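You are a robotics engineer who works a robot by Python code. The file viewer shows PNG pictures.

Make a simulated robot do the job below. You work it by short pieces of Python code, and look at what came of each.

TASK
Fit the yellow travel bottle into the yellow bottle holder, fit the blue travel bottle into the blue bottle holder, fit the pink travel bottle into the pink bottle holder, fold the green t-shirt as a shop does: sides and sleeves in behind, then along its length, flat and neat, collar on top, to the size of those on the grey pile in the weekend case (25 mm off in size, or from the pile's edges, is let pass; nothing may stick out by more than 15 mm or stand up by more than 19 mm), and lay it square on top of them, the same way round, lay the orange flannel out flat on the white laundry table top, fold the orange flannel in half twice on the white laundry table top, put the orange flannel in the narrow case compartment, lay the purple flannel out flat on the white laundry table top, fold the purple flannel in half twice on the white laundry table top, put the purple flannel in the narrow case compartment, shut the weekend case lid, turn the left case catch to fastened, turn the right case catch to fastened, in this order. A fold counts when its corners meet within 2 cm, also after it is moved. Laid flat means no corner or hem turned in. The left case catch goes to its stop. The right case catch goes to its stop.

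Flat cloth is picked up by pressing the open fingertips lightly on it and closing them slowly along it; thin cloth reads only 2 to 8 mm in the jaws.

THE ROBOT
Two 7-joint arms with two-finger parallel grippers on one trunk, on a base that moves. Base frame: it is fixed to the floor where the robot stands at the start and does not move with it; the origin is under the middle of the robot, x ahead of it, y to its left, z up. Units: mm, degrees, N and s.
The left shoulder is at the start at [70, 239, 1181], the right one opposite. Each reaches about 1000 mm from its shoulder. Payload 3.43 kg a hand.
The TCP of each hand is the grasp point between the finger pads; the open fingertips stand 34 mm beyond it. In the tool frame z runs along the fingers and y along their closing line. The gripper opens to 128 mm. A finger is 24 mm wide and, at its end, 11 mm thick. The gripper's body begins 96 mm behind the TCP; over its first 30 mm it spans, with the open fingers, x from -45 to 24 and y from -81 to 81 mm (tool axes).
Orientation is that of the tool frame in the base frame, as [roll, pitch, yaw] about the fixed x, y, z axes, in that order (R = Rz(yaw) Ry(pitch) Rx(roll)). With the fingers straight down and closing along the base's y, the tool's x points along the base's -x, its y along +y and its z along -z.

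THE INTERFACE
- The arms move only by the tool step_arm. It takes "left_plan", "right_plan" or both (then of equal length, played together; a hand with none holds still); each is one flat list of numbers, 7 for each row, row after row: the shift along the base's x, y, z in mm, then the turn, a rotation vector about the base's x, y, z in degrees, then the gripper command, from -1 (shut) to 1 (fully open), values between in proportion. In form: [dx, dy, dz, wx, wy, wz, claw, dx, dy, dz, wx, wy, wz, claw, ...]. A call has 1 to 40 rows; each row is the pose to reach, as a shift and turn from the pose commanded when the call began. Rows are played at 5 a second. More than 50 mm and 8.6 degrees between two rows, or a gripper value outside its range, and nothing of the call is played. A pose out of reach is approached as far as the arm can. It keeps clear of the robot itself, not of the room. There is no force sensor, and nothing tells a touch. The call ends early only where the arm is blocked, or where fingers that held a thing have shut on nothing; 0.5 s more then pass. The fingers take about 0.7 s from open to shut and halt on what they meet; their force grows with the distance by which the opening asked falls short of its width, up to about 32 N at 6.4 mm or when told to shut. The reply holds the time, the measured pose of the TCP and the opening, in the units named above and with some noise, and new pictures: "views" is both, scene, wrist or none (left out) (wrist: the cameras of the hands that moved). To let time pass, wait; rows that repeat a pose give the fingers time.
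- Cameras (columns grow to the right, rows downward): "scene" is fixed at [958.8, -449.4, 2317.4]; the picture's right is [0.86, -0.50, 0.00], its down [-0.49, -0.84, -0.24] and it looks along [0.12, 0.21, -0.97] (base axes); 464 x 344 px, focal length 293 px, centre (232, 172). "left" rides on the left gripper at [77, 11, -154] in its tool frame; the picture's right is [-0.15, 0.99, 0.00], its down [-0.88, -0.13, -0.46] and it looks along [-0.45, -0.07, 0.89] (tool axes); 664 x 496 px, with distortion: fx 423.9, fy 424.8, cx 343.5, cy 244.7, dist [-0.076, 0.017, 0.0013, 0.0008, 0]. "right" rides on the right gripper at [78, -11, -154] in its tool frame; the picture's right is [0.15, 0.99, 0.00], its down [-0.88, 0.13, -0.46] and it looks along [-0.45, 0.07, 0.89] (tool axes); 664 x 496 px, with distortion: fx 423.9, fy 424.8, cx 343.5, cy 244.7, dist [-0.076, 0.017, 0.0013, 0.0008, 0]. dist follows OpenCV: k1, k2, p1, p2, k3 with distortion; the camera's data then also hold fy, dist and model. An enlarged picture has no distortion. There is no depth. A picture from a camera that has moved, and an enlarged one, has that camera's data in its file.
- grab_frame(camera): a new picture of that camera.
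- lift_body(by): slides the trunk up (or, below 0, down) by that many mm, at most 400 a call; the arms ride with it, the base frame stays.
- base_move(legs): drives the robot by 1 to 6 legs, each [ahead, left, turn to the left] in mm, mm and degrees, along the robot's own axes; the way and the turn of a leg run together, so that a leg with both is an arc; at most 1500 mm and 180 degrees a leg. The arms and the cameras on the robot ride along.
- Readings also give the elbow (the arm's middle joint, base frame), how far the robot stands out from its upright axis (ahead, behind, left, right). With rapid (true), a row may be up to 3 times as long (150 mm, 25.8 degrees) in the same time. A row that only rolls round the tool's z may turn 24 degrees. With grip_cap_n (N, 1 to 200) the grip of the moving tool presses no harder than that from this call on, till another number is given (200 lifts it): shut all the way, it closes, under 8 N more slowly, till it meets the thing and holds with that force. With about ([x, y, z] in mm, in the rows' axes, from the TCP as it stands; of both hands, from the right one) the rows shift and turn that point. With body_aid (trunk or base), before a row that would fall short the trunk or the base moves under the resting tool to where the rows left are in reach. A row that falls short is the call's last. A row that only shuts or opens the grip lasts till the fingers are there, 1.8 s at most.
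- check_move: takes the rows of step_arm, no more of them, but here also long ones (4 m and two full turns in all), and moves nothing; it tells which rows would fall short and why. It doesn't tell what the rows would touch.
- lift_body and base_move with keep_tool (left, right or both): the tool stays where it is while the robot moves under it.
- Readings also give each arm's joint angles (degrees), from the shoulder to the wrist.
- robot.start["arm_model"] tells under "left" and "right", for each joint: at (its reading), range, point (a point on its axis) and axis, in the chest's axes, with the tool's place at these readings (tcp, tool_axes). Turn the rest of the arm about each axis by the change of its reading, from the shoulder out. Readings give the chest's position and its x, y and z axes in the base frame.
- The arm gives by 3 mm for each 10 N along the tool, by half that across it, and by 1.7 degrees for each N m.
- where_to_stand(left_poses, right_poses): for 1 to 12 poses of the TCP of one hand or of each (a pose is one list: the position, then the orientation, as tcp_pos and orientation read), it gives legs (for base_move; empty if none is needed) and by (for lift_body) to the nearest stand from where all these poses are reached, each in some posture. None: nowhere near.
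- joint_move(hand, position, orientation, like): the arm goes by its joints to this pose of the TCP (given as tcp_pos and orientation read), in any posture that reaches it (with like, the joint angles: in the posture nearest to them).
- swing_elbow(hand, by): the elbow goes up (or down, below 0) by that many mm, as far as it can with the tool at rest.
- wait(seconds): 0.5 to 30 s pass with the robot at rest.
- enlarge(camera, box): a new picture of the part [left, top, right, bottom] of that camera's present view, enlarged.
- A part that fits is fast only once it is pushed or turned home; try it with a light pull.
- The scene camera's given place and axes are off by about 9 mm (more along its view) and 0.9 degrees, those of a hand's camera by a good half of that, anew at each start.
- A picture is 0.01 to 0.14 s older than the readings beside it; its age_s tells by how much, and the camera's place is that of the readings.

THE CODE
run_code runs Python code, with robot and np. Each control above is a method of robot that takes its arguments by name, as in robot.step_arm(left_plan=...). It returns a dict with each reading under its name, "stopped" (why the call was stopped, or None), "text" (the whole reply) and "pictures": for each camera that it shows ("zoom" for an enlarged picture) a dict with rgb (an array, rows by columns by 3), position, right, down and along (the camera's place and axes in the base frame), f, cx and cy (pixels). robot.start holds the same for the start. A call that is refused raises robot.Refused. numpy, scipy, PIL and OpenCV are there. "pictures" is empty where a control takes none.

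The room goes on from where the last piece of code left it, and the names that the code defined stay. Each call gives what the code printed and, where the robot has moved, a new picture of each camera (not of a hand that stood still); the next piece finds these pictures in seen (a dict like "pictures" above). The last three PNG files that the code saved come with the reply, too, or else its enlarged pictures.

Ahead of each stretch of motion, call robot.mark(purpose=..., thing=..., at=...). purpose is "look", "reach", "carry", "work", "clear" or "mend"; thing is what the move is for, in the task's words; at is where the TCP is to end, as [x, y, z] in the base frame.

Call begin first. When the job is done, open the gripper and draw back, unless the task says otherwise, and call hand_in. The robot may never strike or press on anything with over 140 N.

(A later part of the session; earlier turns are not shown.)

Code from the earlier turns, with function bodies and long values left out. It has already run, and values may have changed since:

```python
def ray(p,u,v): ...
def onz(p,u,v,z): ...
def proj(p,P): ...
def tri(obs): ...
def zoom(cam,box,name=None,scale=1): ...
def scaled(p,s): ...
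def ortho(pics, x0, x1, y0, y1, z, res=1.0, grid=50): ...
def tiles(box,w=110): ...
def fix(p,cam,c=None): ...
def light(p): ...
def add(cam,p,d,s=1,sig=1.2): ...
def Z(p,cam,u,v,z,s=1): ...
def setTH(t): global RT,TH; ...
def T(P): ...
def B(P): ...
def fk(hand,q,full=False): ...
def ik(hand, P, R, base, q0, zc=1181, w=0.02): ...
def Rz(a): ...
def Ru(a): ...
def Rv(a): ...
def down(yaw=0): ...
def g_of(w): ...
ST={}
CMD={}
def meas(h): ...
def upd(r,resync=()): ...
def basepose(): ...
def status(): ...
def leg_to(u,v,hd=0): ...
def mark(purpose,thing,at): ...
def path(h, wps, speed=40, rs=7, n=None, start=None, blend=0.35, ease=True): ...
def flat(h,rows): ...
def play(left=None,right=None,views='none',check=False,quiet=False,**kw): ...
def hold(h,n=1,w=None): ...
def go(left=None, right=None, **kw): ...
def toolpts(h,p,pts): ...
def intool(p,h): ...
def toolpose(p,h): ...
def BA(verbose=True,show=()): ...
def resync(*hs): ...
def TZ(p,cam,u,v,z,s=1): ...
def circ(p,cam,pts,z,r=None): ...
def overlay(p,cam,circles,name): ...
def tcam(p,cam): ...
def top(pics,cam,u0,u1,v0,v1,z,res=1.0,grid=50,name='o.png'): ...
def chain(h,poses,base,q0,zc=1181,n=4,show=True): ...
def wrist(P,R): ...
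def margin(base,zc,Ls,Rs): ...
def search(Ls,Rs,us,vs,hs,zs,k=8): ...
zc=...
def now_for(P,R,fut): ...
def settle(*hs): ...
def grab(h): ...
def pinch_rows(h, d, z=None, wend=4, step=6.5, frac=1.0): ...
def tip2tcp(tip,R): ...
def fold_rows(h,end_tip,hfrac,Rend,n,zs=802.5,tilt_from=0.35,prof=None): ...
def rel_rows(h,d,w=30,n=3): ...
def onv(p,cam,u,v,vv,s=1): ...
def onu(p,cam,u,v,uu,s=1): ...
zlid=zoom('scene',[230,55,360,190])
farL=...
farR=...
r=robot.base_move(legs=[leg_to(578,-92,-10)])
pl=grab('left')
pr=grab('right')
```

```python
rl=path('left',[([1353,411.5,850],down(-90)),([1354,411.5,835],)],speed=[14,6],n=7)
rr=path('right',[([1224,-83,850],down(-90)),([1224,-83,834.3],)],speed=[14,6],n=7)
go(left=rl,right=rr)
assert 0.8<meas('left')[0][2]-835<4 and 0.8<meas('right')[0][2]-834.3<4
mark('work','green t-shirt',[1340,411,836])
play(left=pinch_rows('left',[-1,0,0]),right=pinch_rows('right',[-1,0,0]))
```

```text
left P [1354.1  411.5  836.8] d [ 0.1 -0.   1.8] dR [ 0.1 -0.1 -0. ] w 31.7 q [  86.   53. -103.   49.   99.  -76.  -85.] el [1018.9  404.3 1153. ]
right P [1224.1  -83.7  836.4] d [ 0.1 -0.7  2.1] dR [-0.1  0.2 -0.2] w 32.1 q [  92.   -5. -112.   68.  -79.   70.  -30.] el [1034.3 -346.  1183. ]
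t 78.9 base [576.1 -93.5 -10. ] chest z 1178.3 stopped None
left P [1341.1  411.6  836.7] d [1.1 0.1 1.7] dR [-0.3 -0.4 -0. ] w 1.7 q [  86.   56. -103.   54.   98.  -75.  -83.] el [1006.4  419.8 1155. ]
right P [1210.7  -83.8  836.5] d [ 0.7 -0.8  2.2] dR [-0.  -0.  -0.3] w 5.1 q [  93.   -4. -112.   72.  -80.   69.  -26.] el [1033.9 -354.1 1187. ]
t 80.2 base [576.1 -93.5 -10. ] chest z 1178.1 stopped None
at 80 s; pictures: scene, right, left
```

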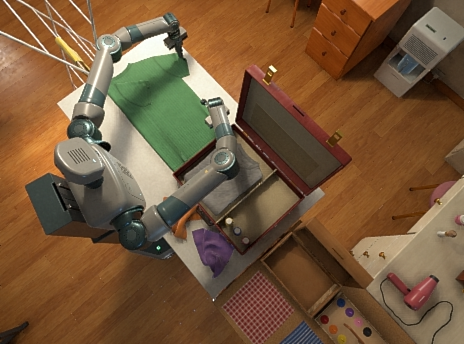

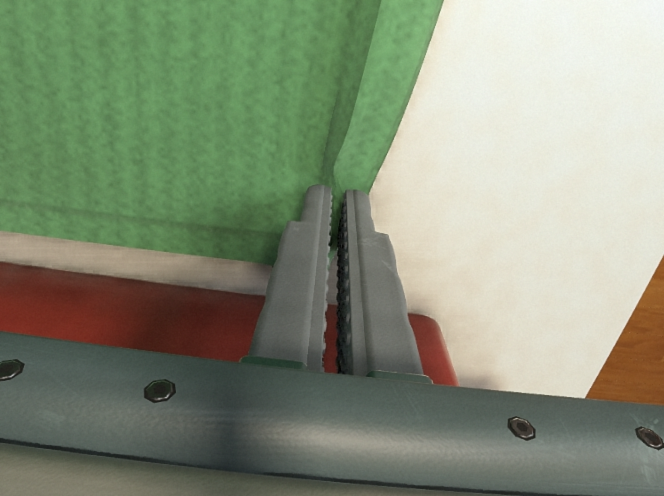

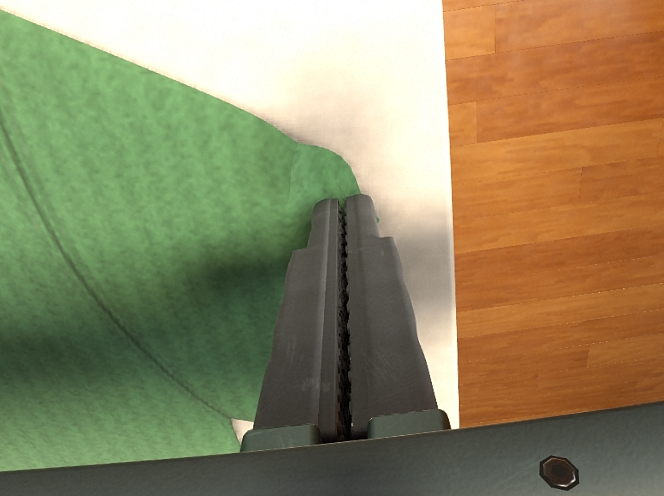

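```python
zl=zoom('left',[260,120,420,240],'z1.png')
z2=zoom('scene',[160,40,205,85],'z2.png',2)
```

```text
at 80 s; pictures: z1.png, z2.png
```

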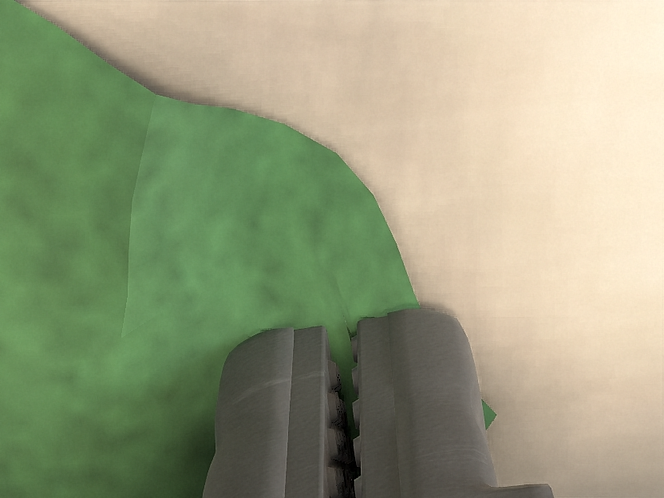

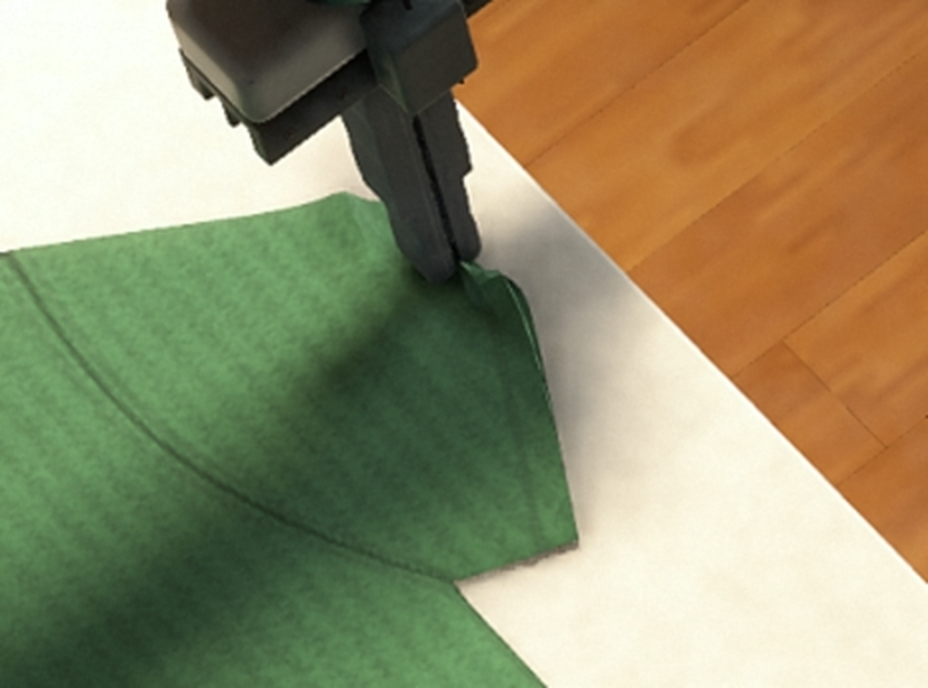

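```python
RL=fold_rows('left',[948,412,820],0.72,Rv(-20)@down(-90),20)
RR=fold_rows('right',[1073,-84,816],0.72,Rv(-20)@down(-90),20)
mark('work','green t-shirt',RL[-1][0])
go(left=RL[:9],right=RR[:9])
z2=zoom('scene',[130,30,240,112],'z2.png',2)
```

```text
left P [1172.2  411.7  979.4] d [ 0.1  0.  -0.2] dR [ 0.1  0.2 -0. ] w 1.7 q [ 105.   83. -100.  100.   91.  -92.  -63.] el [ 843.6  532.1 1194. ]
right P [1151.1  -84.5  889.5] d [ 0.7 -1.  -0.1] dR [-0.1  0.2 -0.2] w 4.9 q [ 100.    0. -112.   90.  -82.   68.  -13.] el [1026.5 -384.2 1243. ]
t 82.6 base [576.  -93.5 -10. ] chest z 1177.7 stopped None
at 83 s; pictures: scene, right, left, z2.png
```

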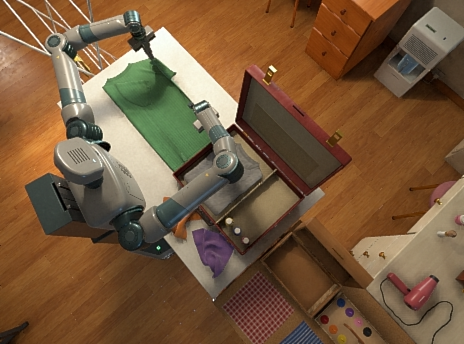

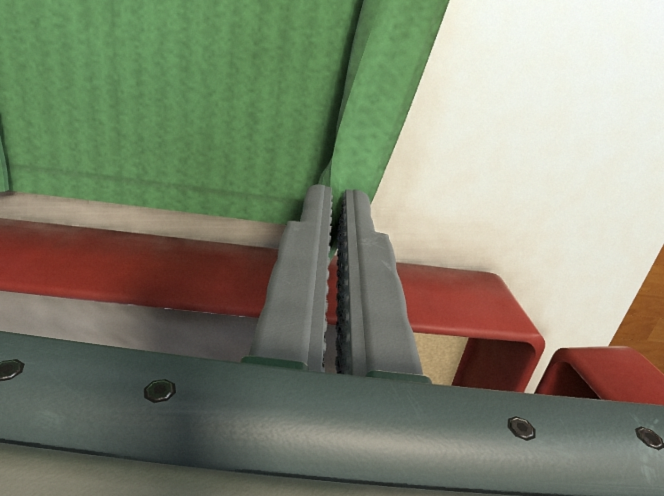

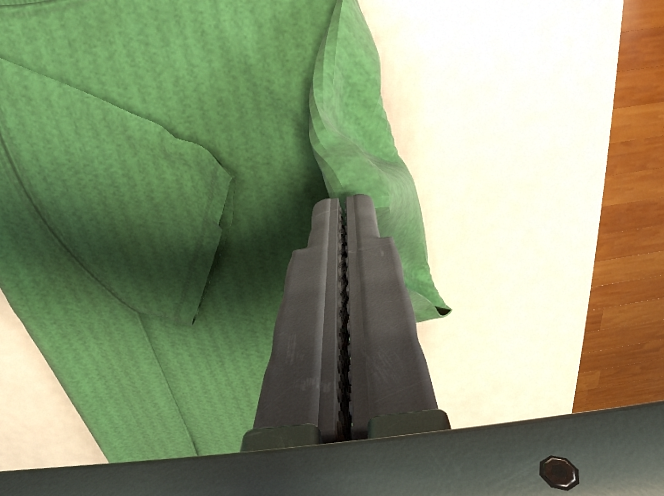

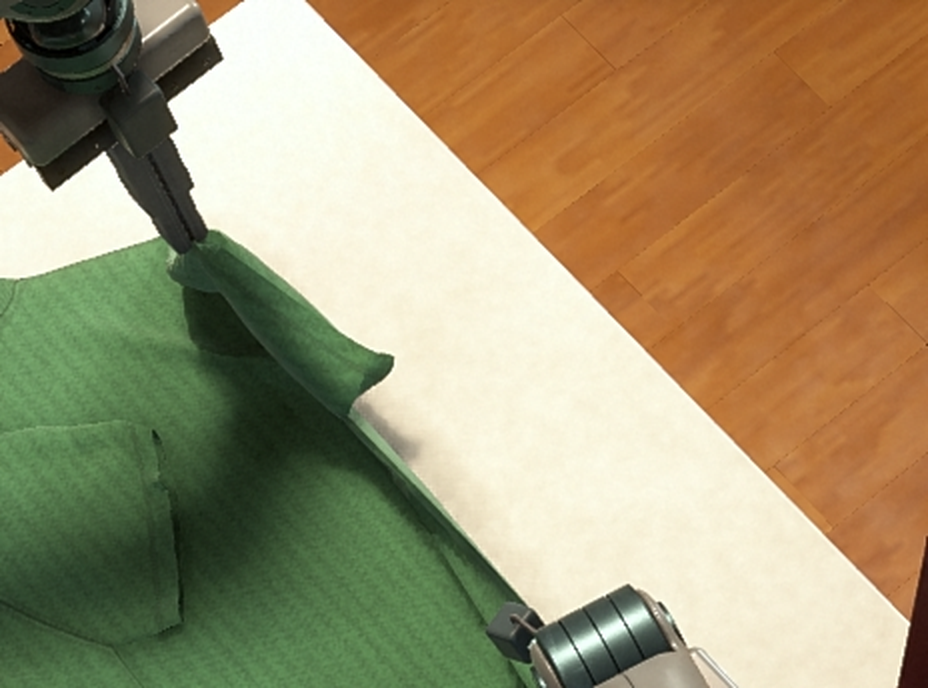

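```python
go(left=RL[9:],right=RR[9:])
TT=tiles([60,25,240,200]); top(TT,'scene',800,1300,-150,660,806,0.8,name='z1.png');
```

```text
left P [936.8 412.3 852.2] d [0.4 0.3 0.3] dR [-0.1  0.2  0.1] w 1.7 q [ 103.  125. -117.  139.   63.  -67.  -61.] el [ 540.7  531.4 1116. ]
right P [1061.2  -84.4  848.1] d [-0.2 -0.4  0.2] dR [-0.2  0.1 -0.2] w 2.5 q [ 102.   -2. -120.  117. -113.   65.   27.] el [1026.5 -367.  1253. ]
t 86.9 base [576.1 -93.5  -9.9] chest z 1177.9 stopped None
at 87 s; pictures: scene, right, left, z1.png
```

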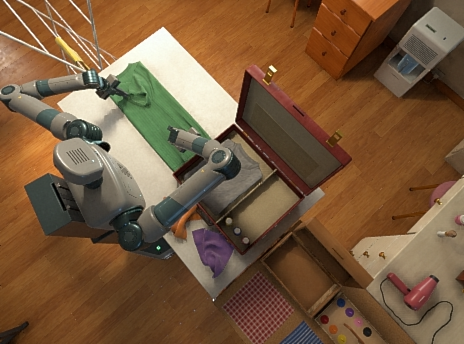

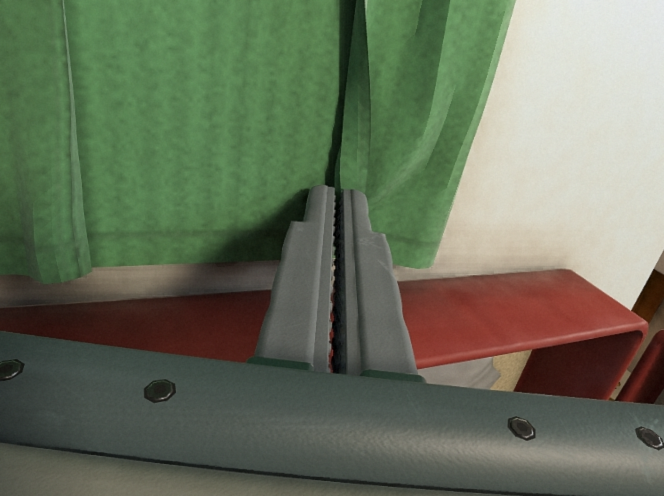

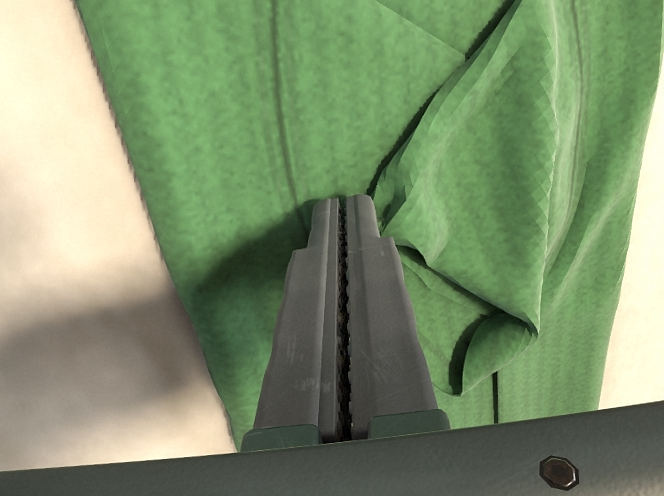

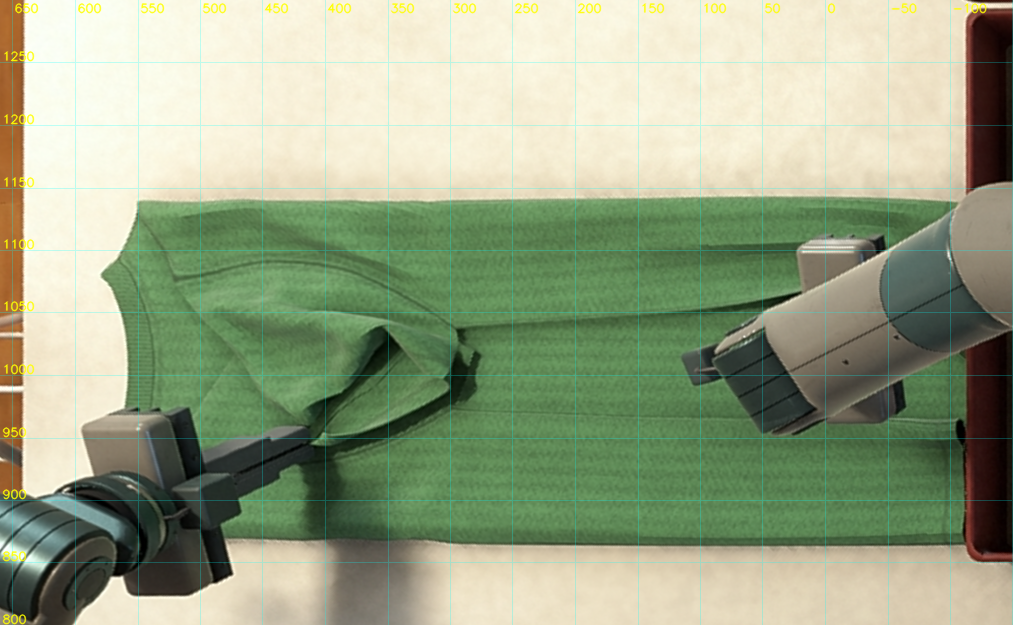

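```python
zl=zoom('left',[330,0,664,430],'z1.png',1.5)
z2=zoom('scene',[112,70,162,120],'z2.png',2)
```

```text
at 87 s; pictures: z1.png, z2.png
```

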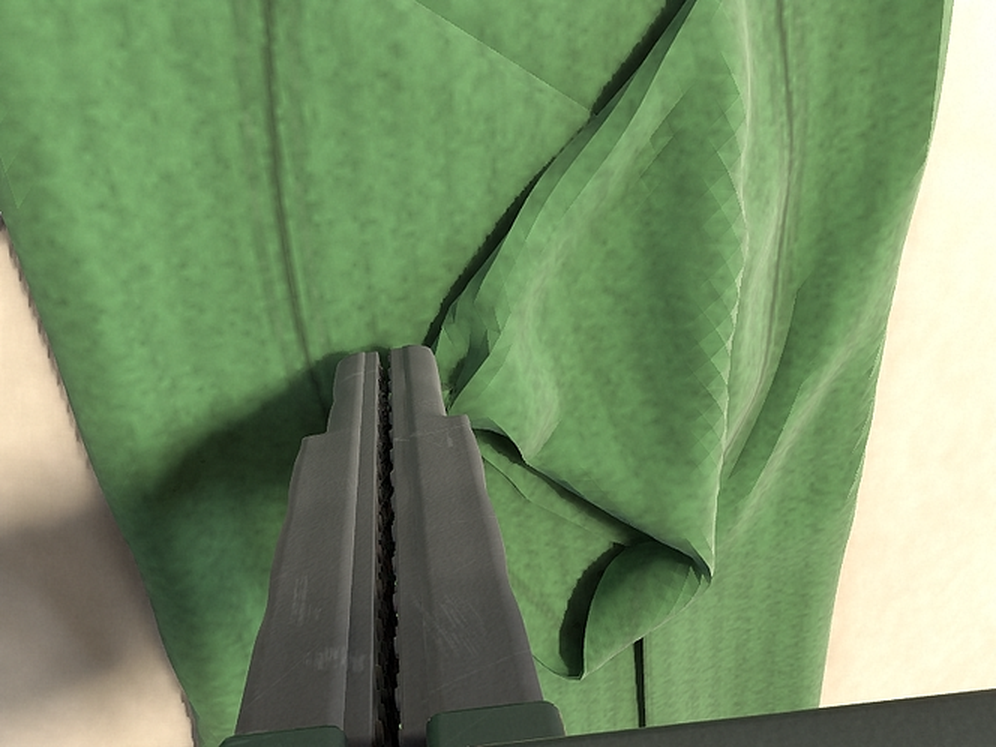

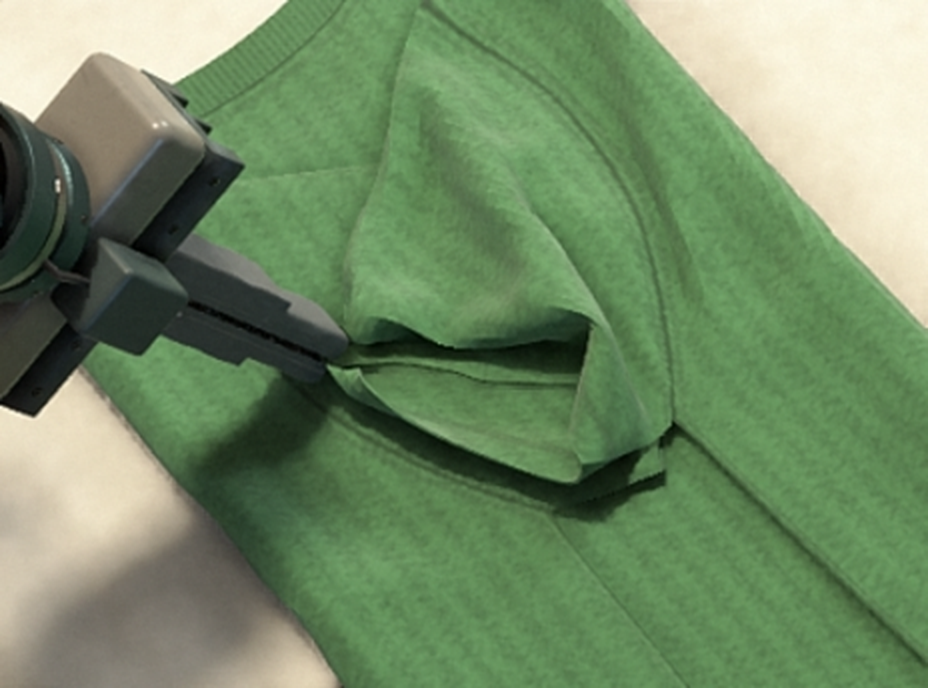

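```python
mark('clear','green t-shirt',CMD['left'][0]+[-45,0,30])
cl=CMD['left'][0]+[-14,0,0]; cr=CMD['right'][0]+[-14,0,0]
rl=rel_rows('left',[-14,0,0],32); rr=rel_rows('right',[-14,0,0],32)
rl+=path('left',[(cl+[-28,0,0],Rv(-10)@down(-90)),(cl+[-38,0,30],Rv(-2)@down(-90))],speed=[10,16],n=7,start=rl[-1])
rr+=path('right',[(cr+[-35,0,-3],Rv(-10)@down(-90)),(cr+[-50,0,30],Rv(-2)@down(-90))],speed=[10,16],n=7,start=rr[-1])
go(left=rl,right=rr)
TT=tiles([60,25,240,200]); top(TT,'scene',800,1300,-150,660,806,0.8,name='z1.png');
z2=zoom('scene',[112,70,162,120],'z2.png',2)
```

```text
left P [884.7 412.6 881.8] d [ 0.4  0.6 -0.1] dR [-0.2 -0.1  0.2] w 31.7 q [  95.  121. -104.  139.   80.  -83.  -61.] el [ 563.2  543.5 1152. ]
right P [997.1 -84.4 878.4] d [-0.3 -0.4  0.5] dR [-0.2 -0.1 -0. ] w 32.5 q [ 104.    1. -113.  117.  -90.   64.   14.] el [1021.8 -387.5 1265. ]
t 89.6 base [576.1 -93.5  -9.9] chest z 1177.2 stopped None
at 90 s; pictures: scene, right, left, z1.png, z2.png
```

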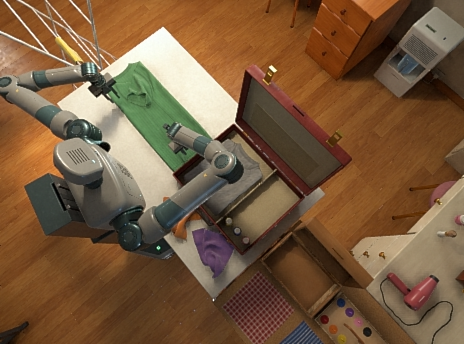

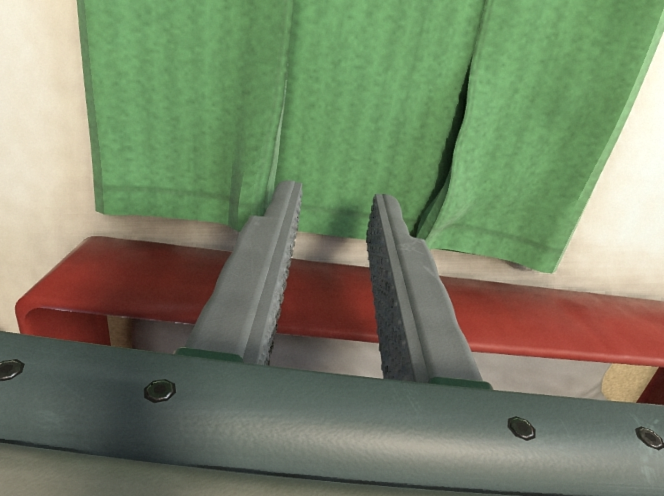

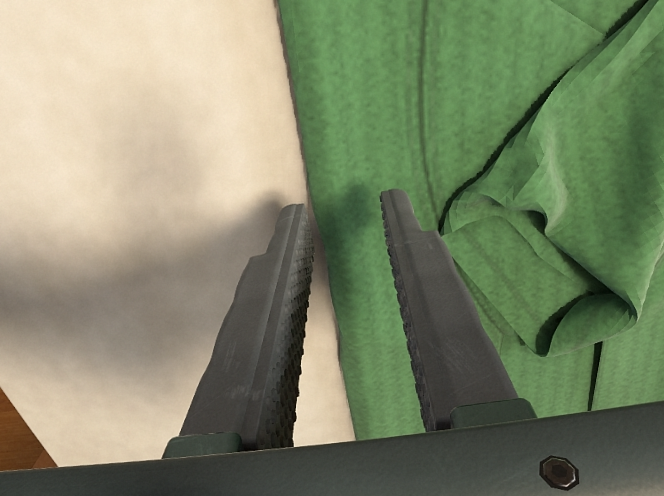

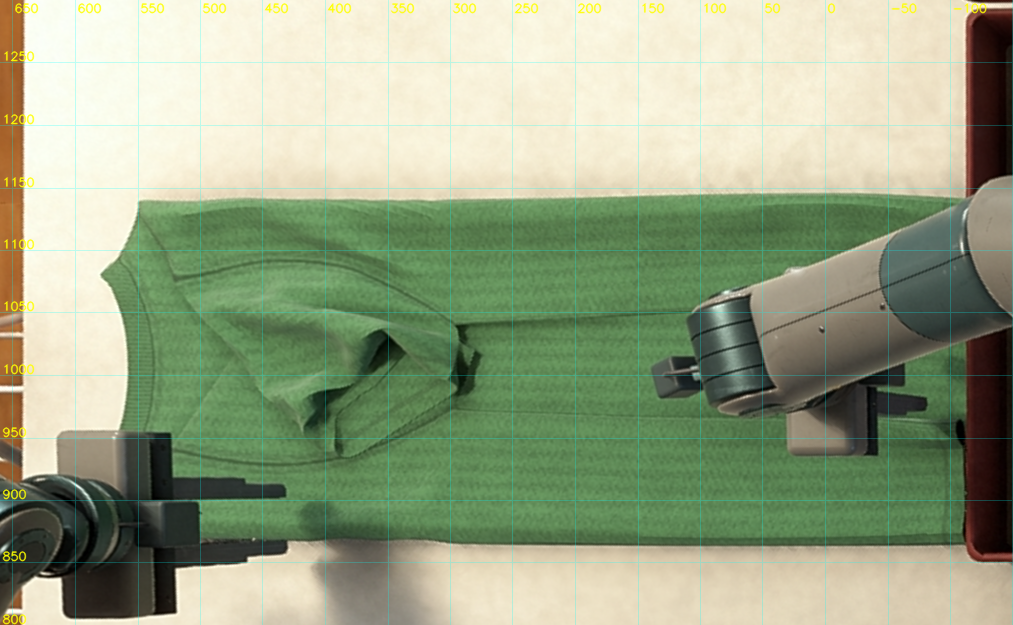

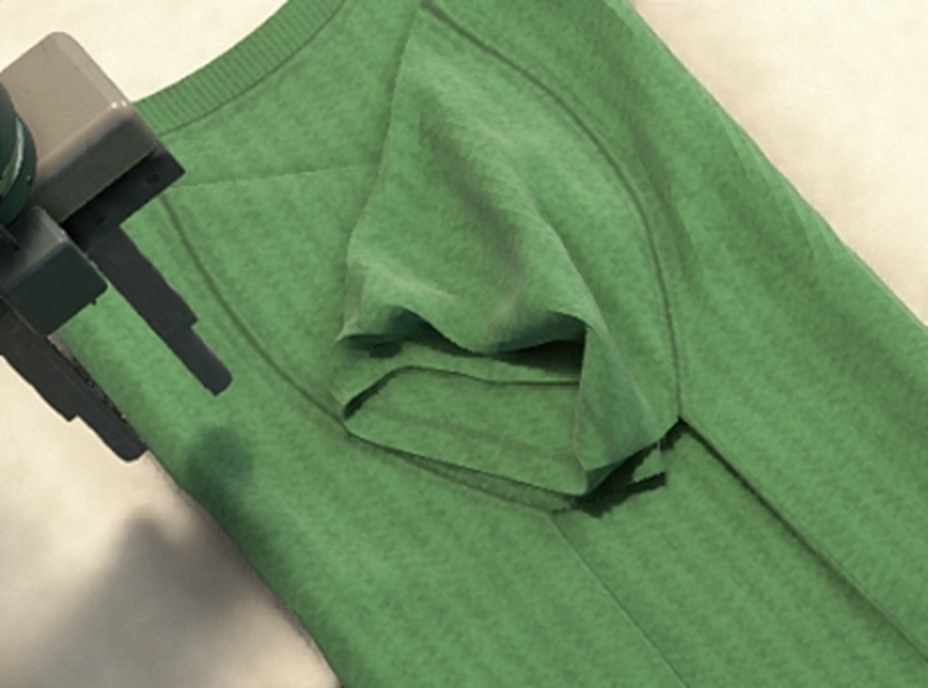

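```python
zl=zoom('left',[420,120,664,380],'z1.png',1.5)
z2=zoom('scene',[118,84,156,112],'z2.png',2)
zr=zoom('right',[330,0,664,290],'z3.png',1.5)
```

```text
at 90 s; pictures: z1.png, z2.png, z3.png
```

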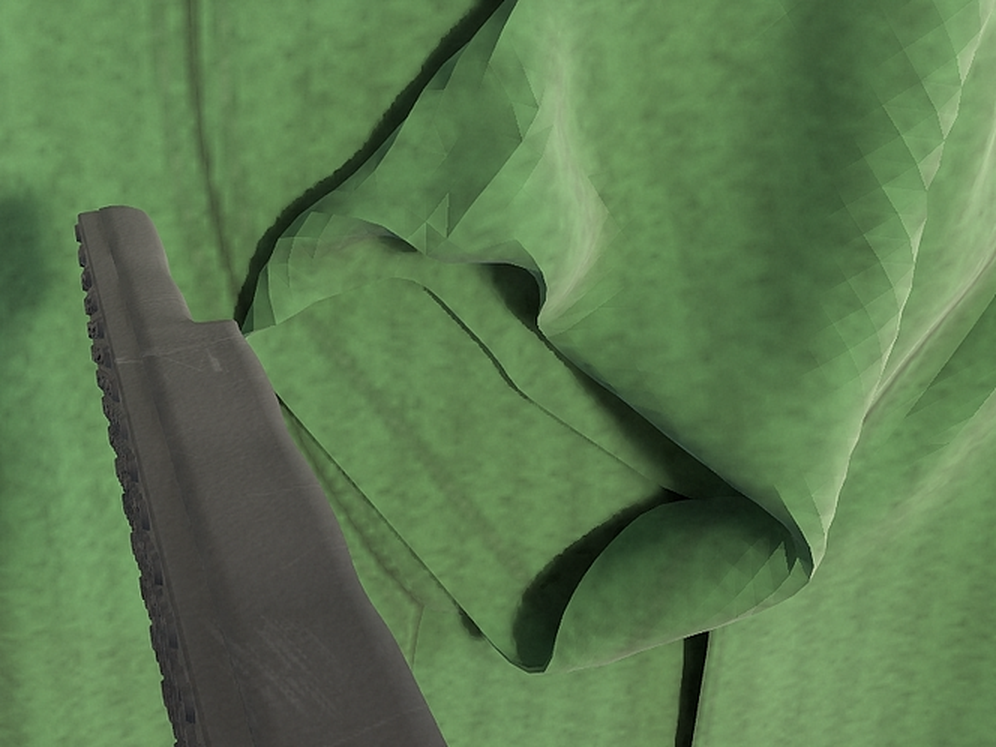

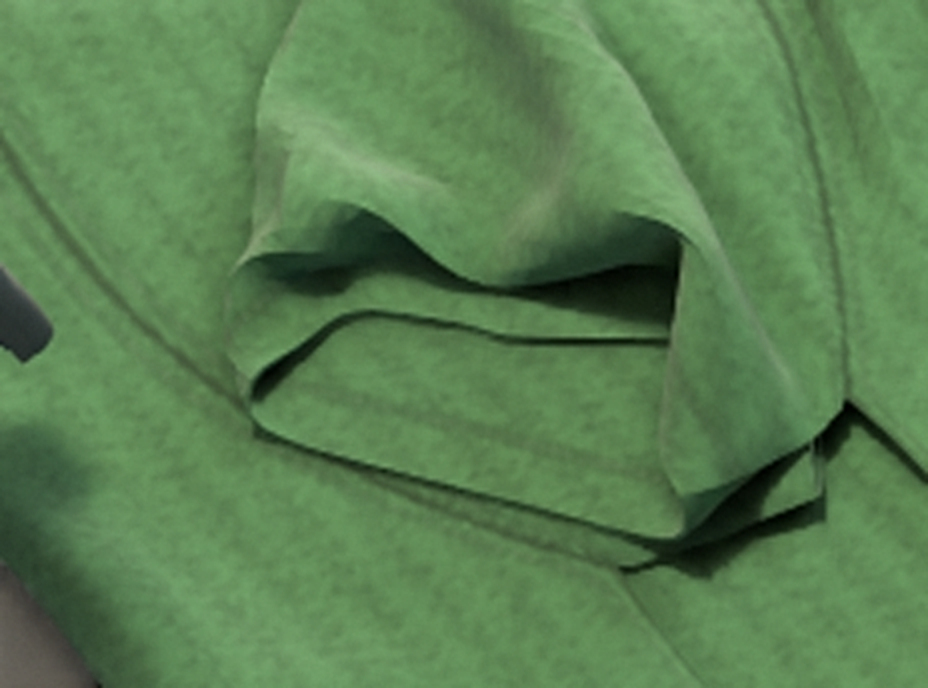

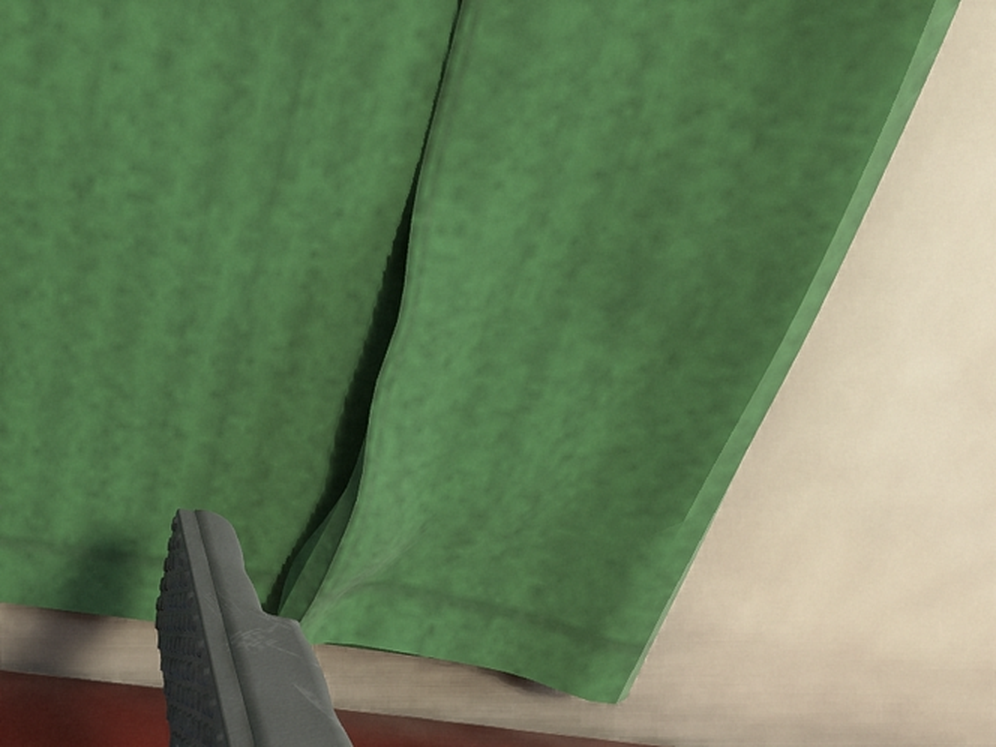

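```python
def tr(*o):
    X,e=tri([(fix(p,c),(u+.5)/s-.5,(v+.5)/s-.5) for p,c,u,v,s in o]); return T(X),e
for n,a,b in [('apex',(410,280),(358,311)),('uturn',(246,332),(250,392)),('mid edge',(520,395),(497,338)),('tent low',(545,335),(497,285)),('tent bump',(530,266),(365,208)),('peak',(810,580),(683,238)),('lowC',(540,671),(683,535)),('A',(385,233),(240,263))]:
    print(n,tr((zl,'left',*a,1.5),(z2,'scene',*b,2)))
top([grab('left')],'left',880,1100,280,500,815,0.25,grid=20,name='z1.png');
```

```text
apex (array([968.7, 385.5, 811.9]), [0.2, 0.2])
uturn (array([936.1, 382.2, 816.5]), [1.1, 1.1])
mid edge (array([989.5, 356.9, 815. ]), [1.4, 1.4])
tent low (array([996.5, 368.7, 812.4]), [0.1, 0.1])
tent bump (array([984. , 393.4, 829.6]), [0.1, 0.1])
peak (array([1032.5,  327. ,  847.9]), [0.4, 0.4])
lowC (array([993.2, 286. , 820.7]), [3.7, 3.7])
A (array([956.1, 403.3, 828.1]), [1.9, 1.9])
at 90 s; pictures: z1.png
```

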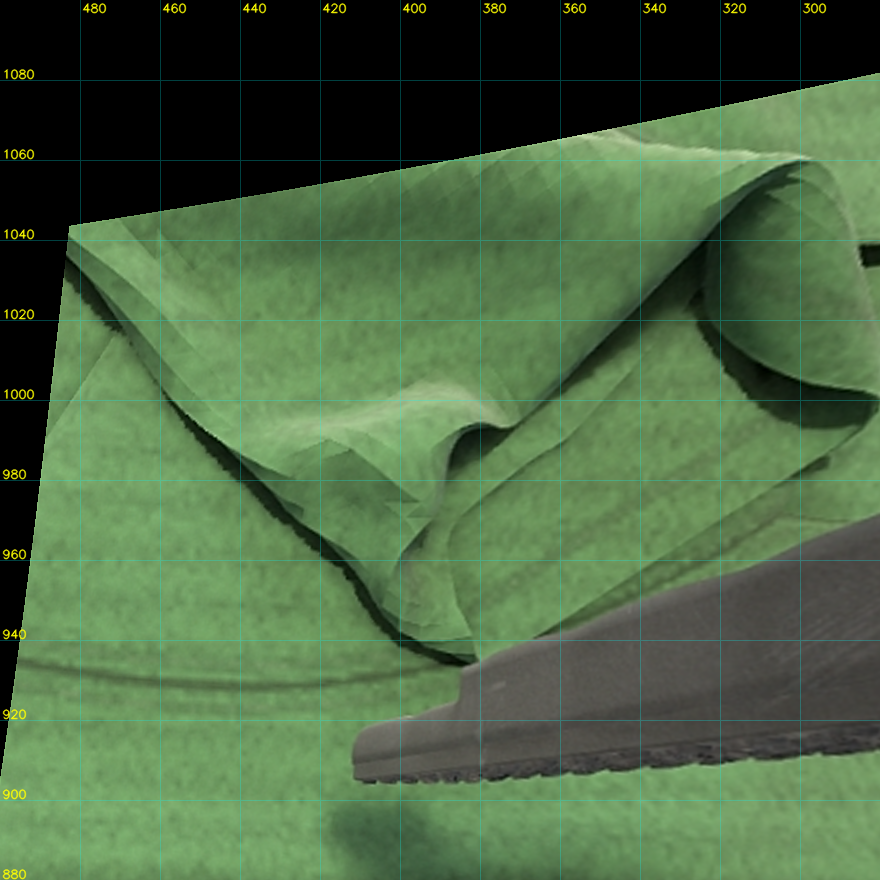

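```python
mark('mend','green t-shirt',[968,389,844])
rl=path('left',[([955,392,882],down(-90),27),([968,388,862],),([968,388,843.5],)],speed=[25,12,8])
go(left=rl,quiet=True)
z=zoom('left',[220,110,460,290],'z1.png')
P,R,_=CMD['left']
play(left=[(P,R,20.),(P,R,13.),(P,R,0.),(P,R,0.)])
if ST['left_gripper_width']>1.0:
    go(left=path('left',[(P+[-12,3,18],)],speed=8))
z=zoom('left',[220,60,620,360],'z2.png')
z2=zoom('scene',[112,70,162,120],'z3.png',2)
```

```text
left P [968.5 388.8 843.8] d [0.5 0.8 0.3] dR [-0.1  0.1  0.2] w 2.3 q [  95.  104. -112.  130.   78.  -78.  -52.] el [ 686.4  562.2 1160. ]
right P [997.2 -84.8 878.3] d [-0.2 -0.8  0.4] dR [-0.1  0.  -0.1] w 32.5 q [ 104.    1. -114.  117.  -90.   64.   14.] el [1023.  -386.7 1266. ]
t 93.9 base [576.1 -93.5 -10. ] chest z 1178.2 stopped None
left P [956.2 391.5 860.8] d [ 0.2  0.5 -0.7] dR [-0.1  0.2  0.2] w 2.3 q [  95.  107. -109.  132.   79.  -81.  -53.] el [ 669.   561.2 1159. ]
right P [997.2 -84.7 878.3] d [-0.1 -0.7  0.4] dR [-0.1  0.  -0.1] w 32.5 q [ 104.    1. -114.  117.  -90.   64.   14.] el [1023.  -386.7 1266. ]
t 95.4 base [576.1 -93.5 -10. ] chest z 1178.2 stopped None
at 96 s; pictures: scene, left, z1.png, z2.png, z3.png
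```

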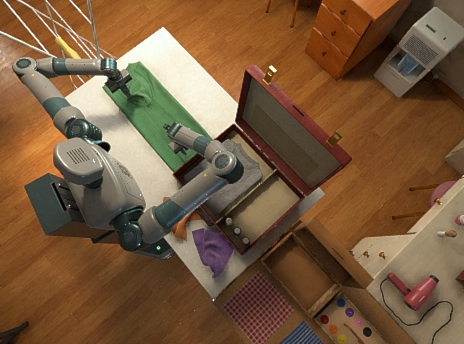

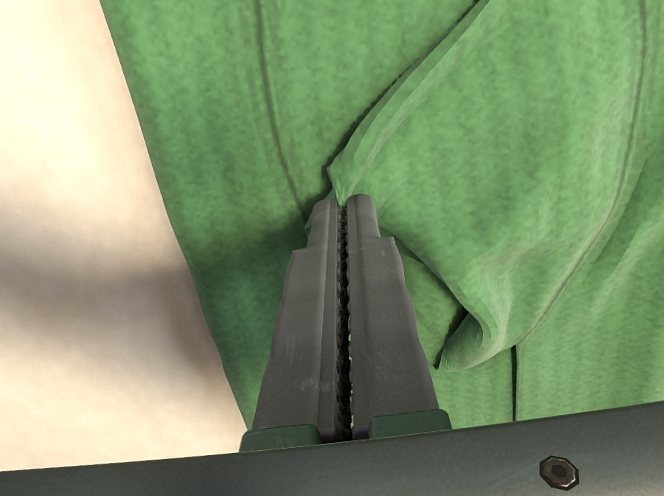

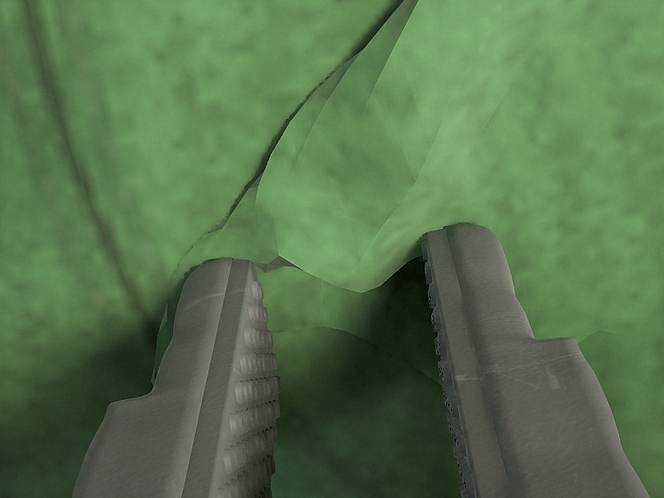

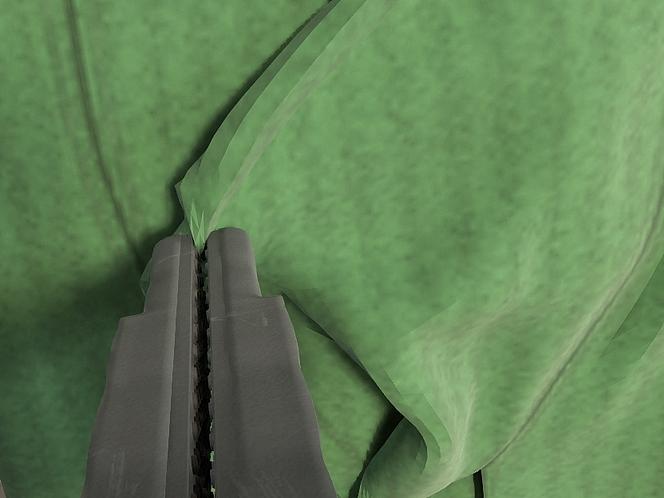

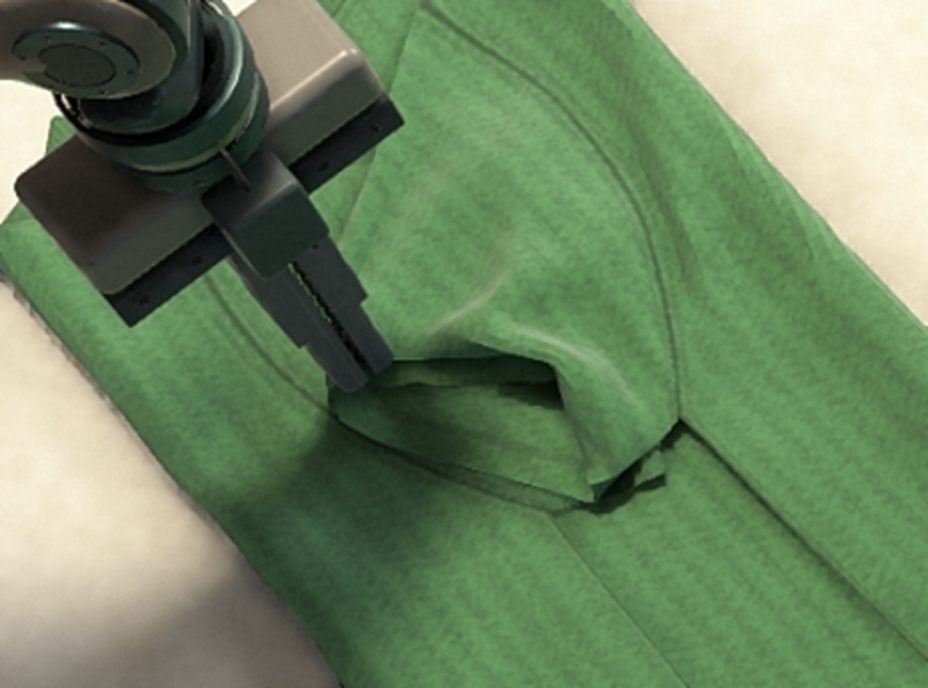

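```python
go(left=path('left',[([944,394,858],),([936,397,851],)],speed=7))
z=zoom('left',[220,30,664,360],'z2.png')
z2=zoom('scene',[112,70,162,120],'z3.png',2)
TT=tiles([60,25,200,150]); top(TT,'scene',800,1200,150,660,806,0.6,name='z1.png');
```

```text
left P [937.  397.2 850.6] d [ 1.   0.2 -0.4] dR [-0.1  0.1  0.2] w 2.3 q [  96.  110. -111.  134.   77.  -80.  -55.] el [ 646.3  559.2 1156. ]
right P [997.2 -84.7 878.3] d [-0.1 -0.7  0.4] dR [-0.1  0.  -0.1] w 32.5 q [ 103.    1. -114.  117.  -90.   64.   14.] el [1023.  -386.7 1266. ]
t 96.9 base [576.1 -93.5 -10. ] chest z 1178.4 stopped None
at 97 s; pictures: scene, left, z2.png, z3.png, z1.png
```

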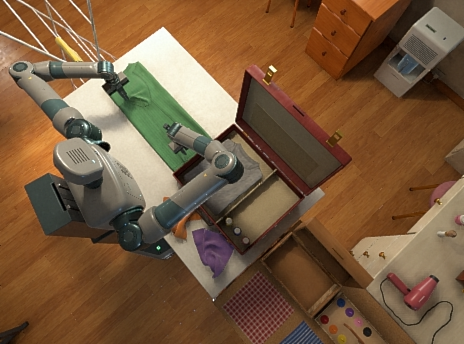

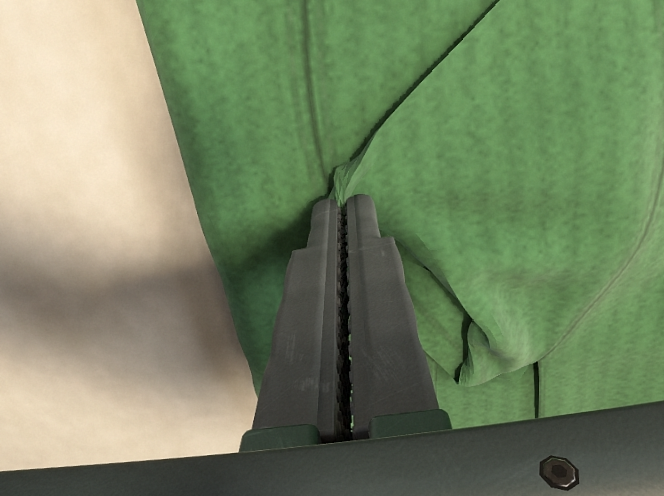

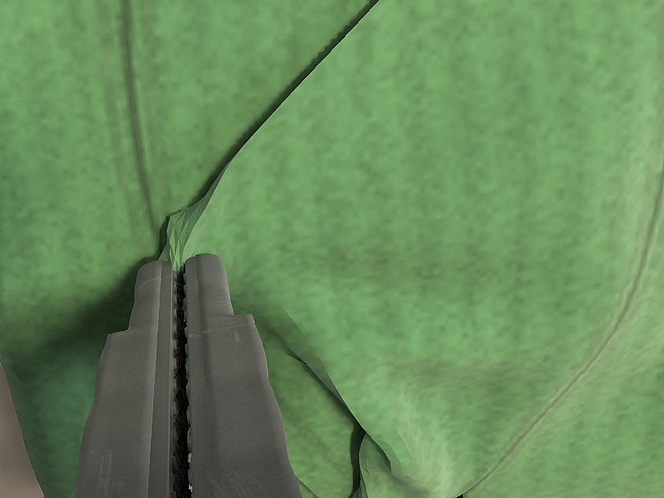

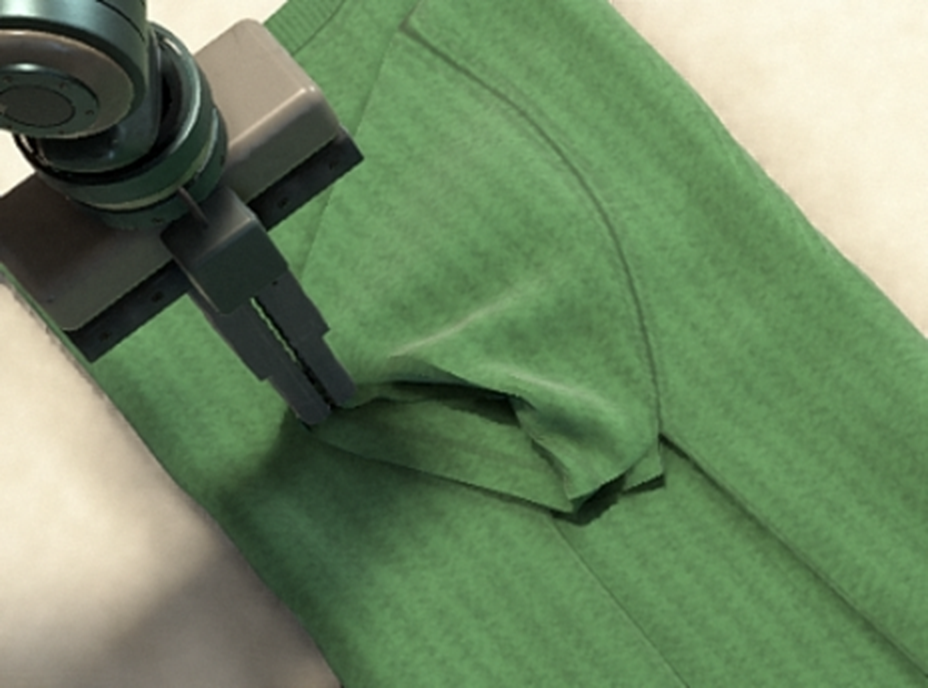

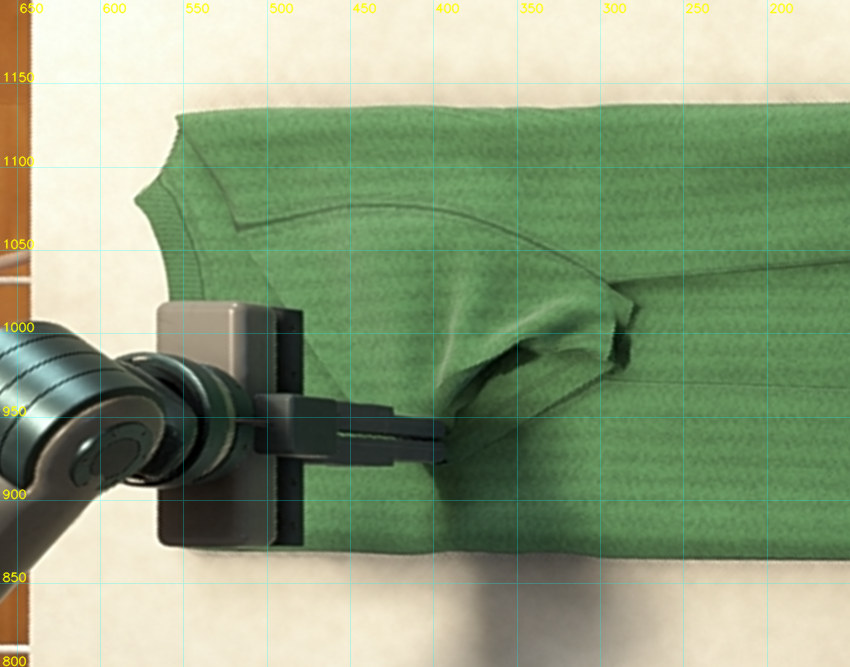

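```python
mark('clear','green t-shirt',CMD['left'][0]+[-30,0,60])
cl=CMD['left'][0]+[-12,0,0]
rl=rel_rows('left',[-12,0,0],28)
rl+=path('left',[(cl+[-16,2,2],),(cl+[-22,15,45],None,40)],speed=[8,18],start=rl[-1])
go(left=rl)
z1=zoom('scene',[0,0,160,118],'z1.png',2)
z2=zoom('scene',[112,70,162,120],'z2.png',2)
z3=zoom('left',[330,100,664,400],'z3.png')
```

```text
left P [902.5 412.5 895.8] d [ 0.5  0.5 -0.2] dR [ 0.1 -0.2  0.2] w 38.2 q [  95.  117. -102.  137.   83.  -87.  -60.] el [ 591.9  550.6 1157. ]
right P [997.3 -84.6 878.3] d [-0.  -0.6  0.4] dR [-0.1  0.  -0.1] w 32.5 q [ 104.    1. -113.  117.  -90.   64.   14.] el [1022.8 -387.7 1265. ]
t 99.4 base [576.1 -93.5 -10. ] chest z 1177.6 stopped None
at 99 s; pictures: scene, left, z1.png, z2.png, z3.png
```

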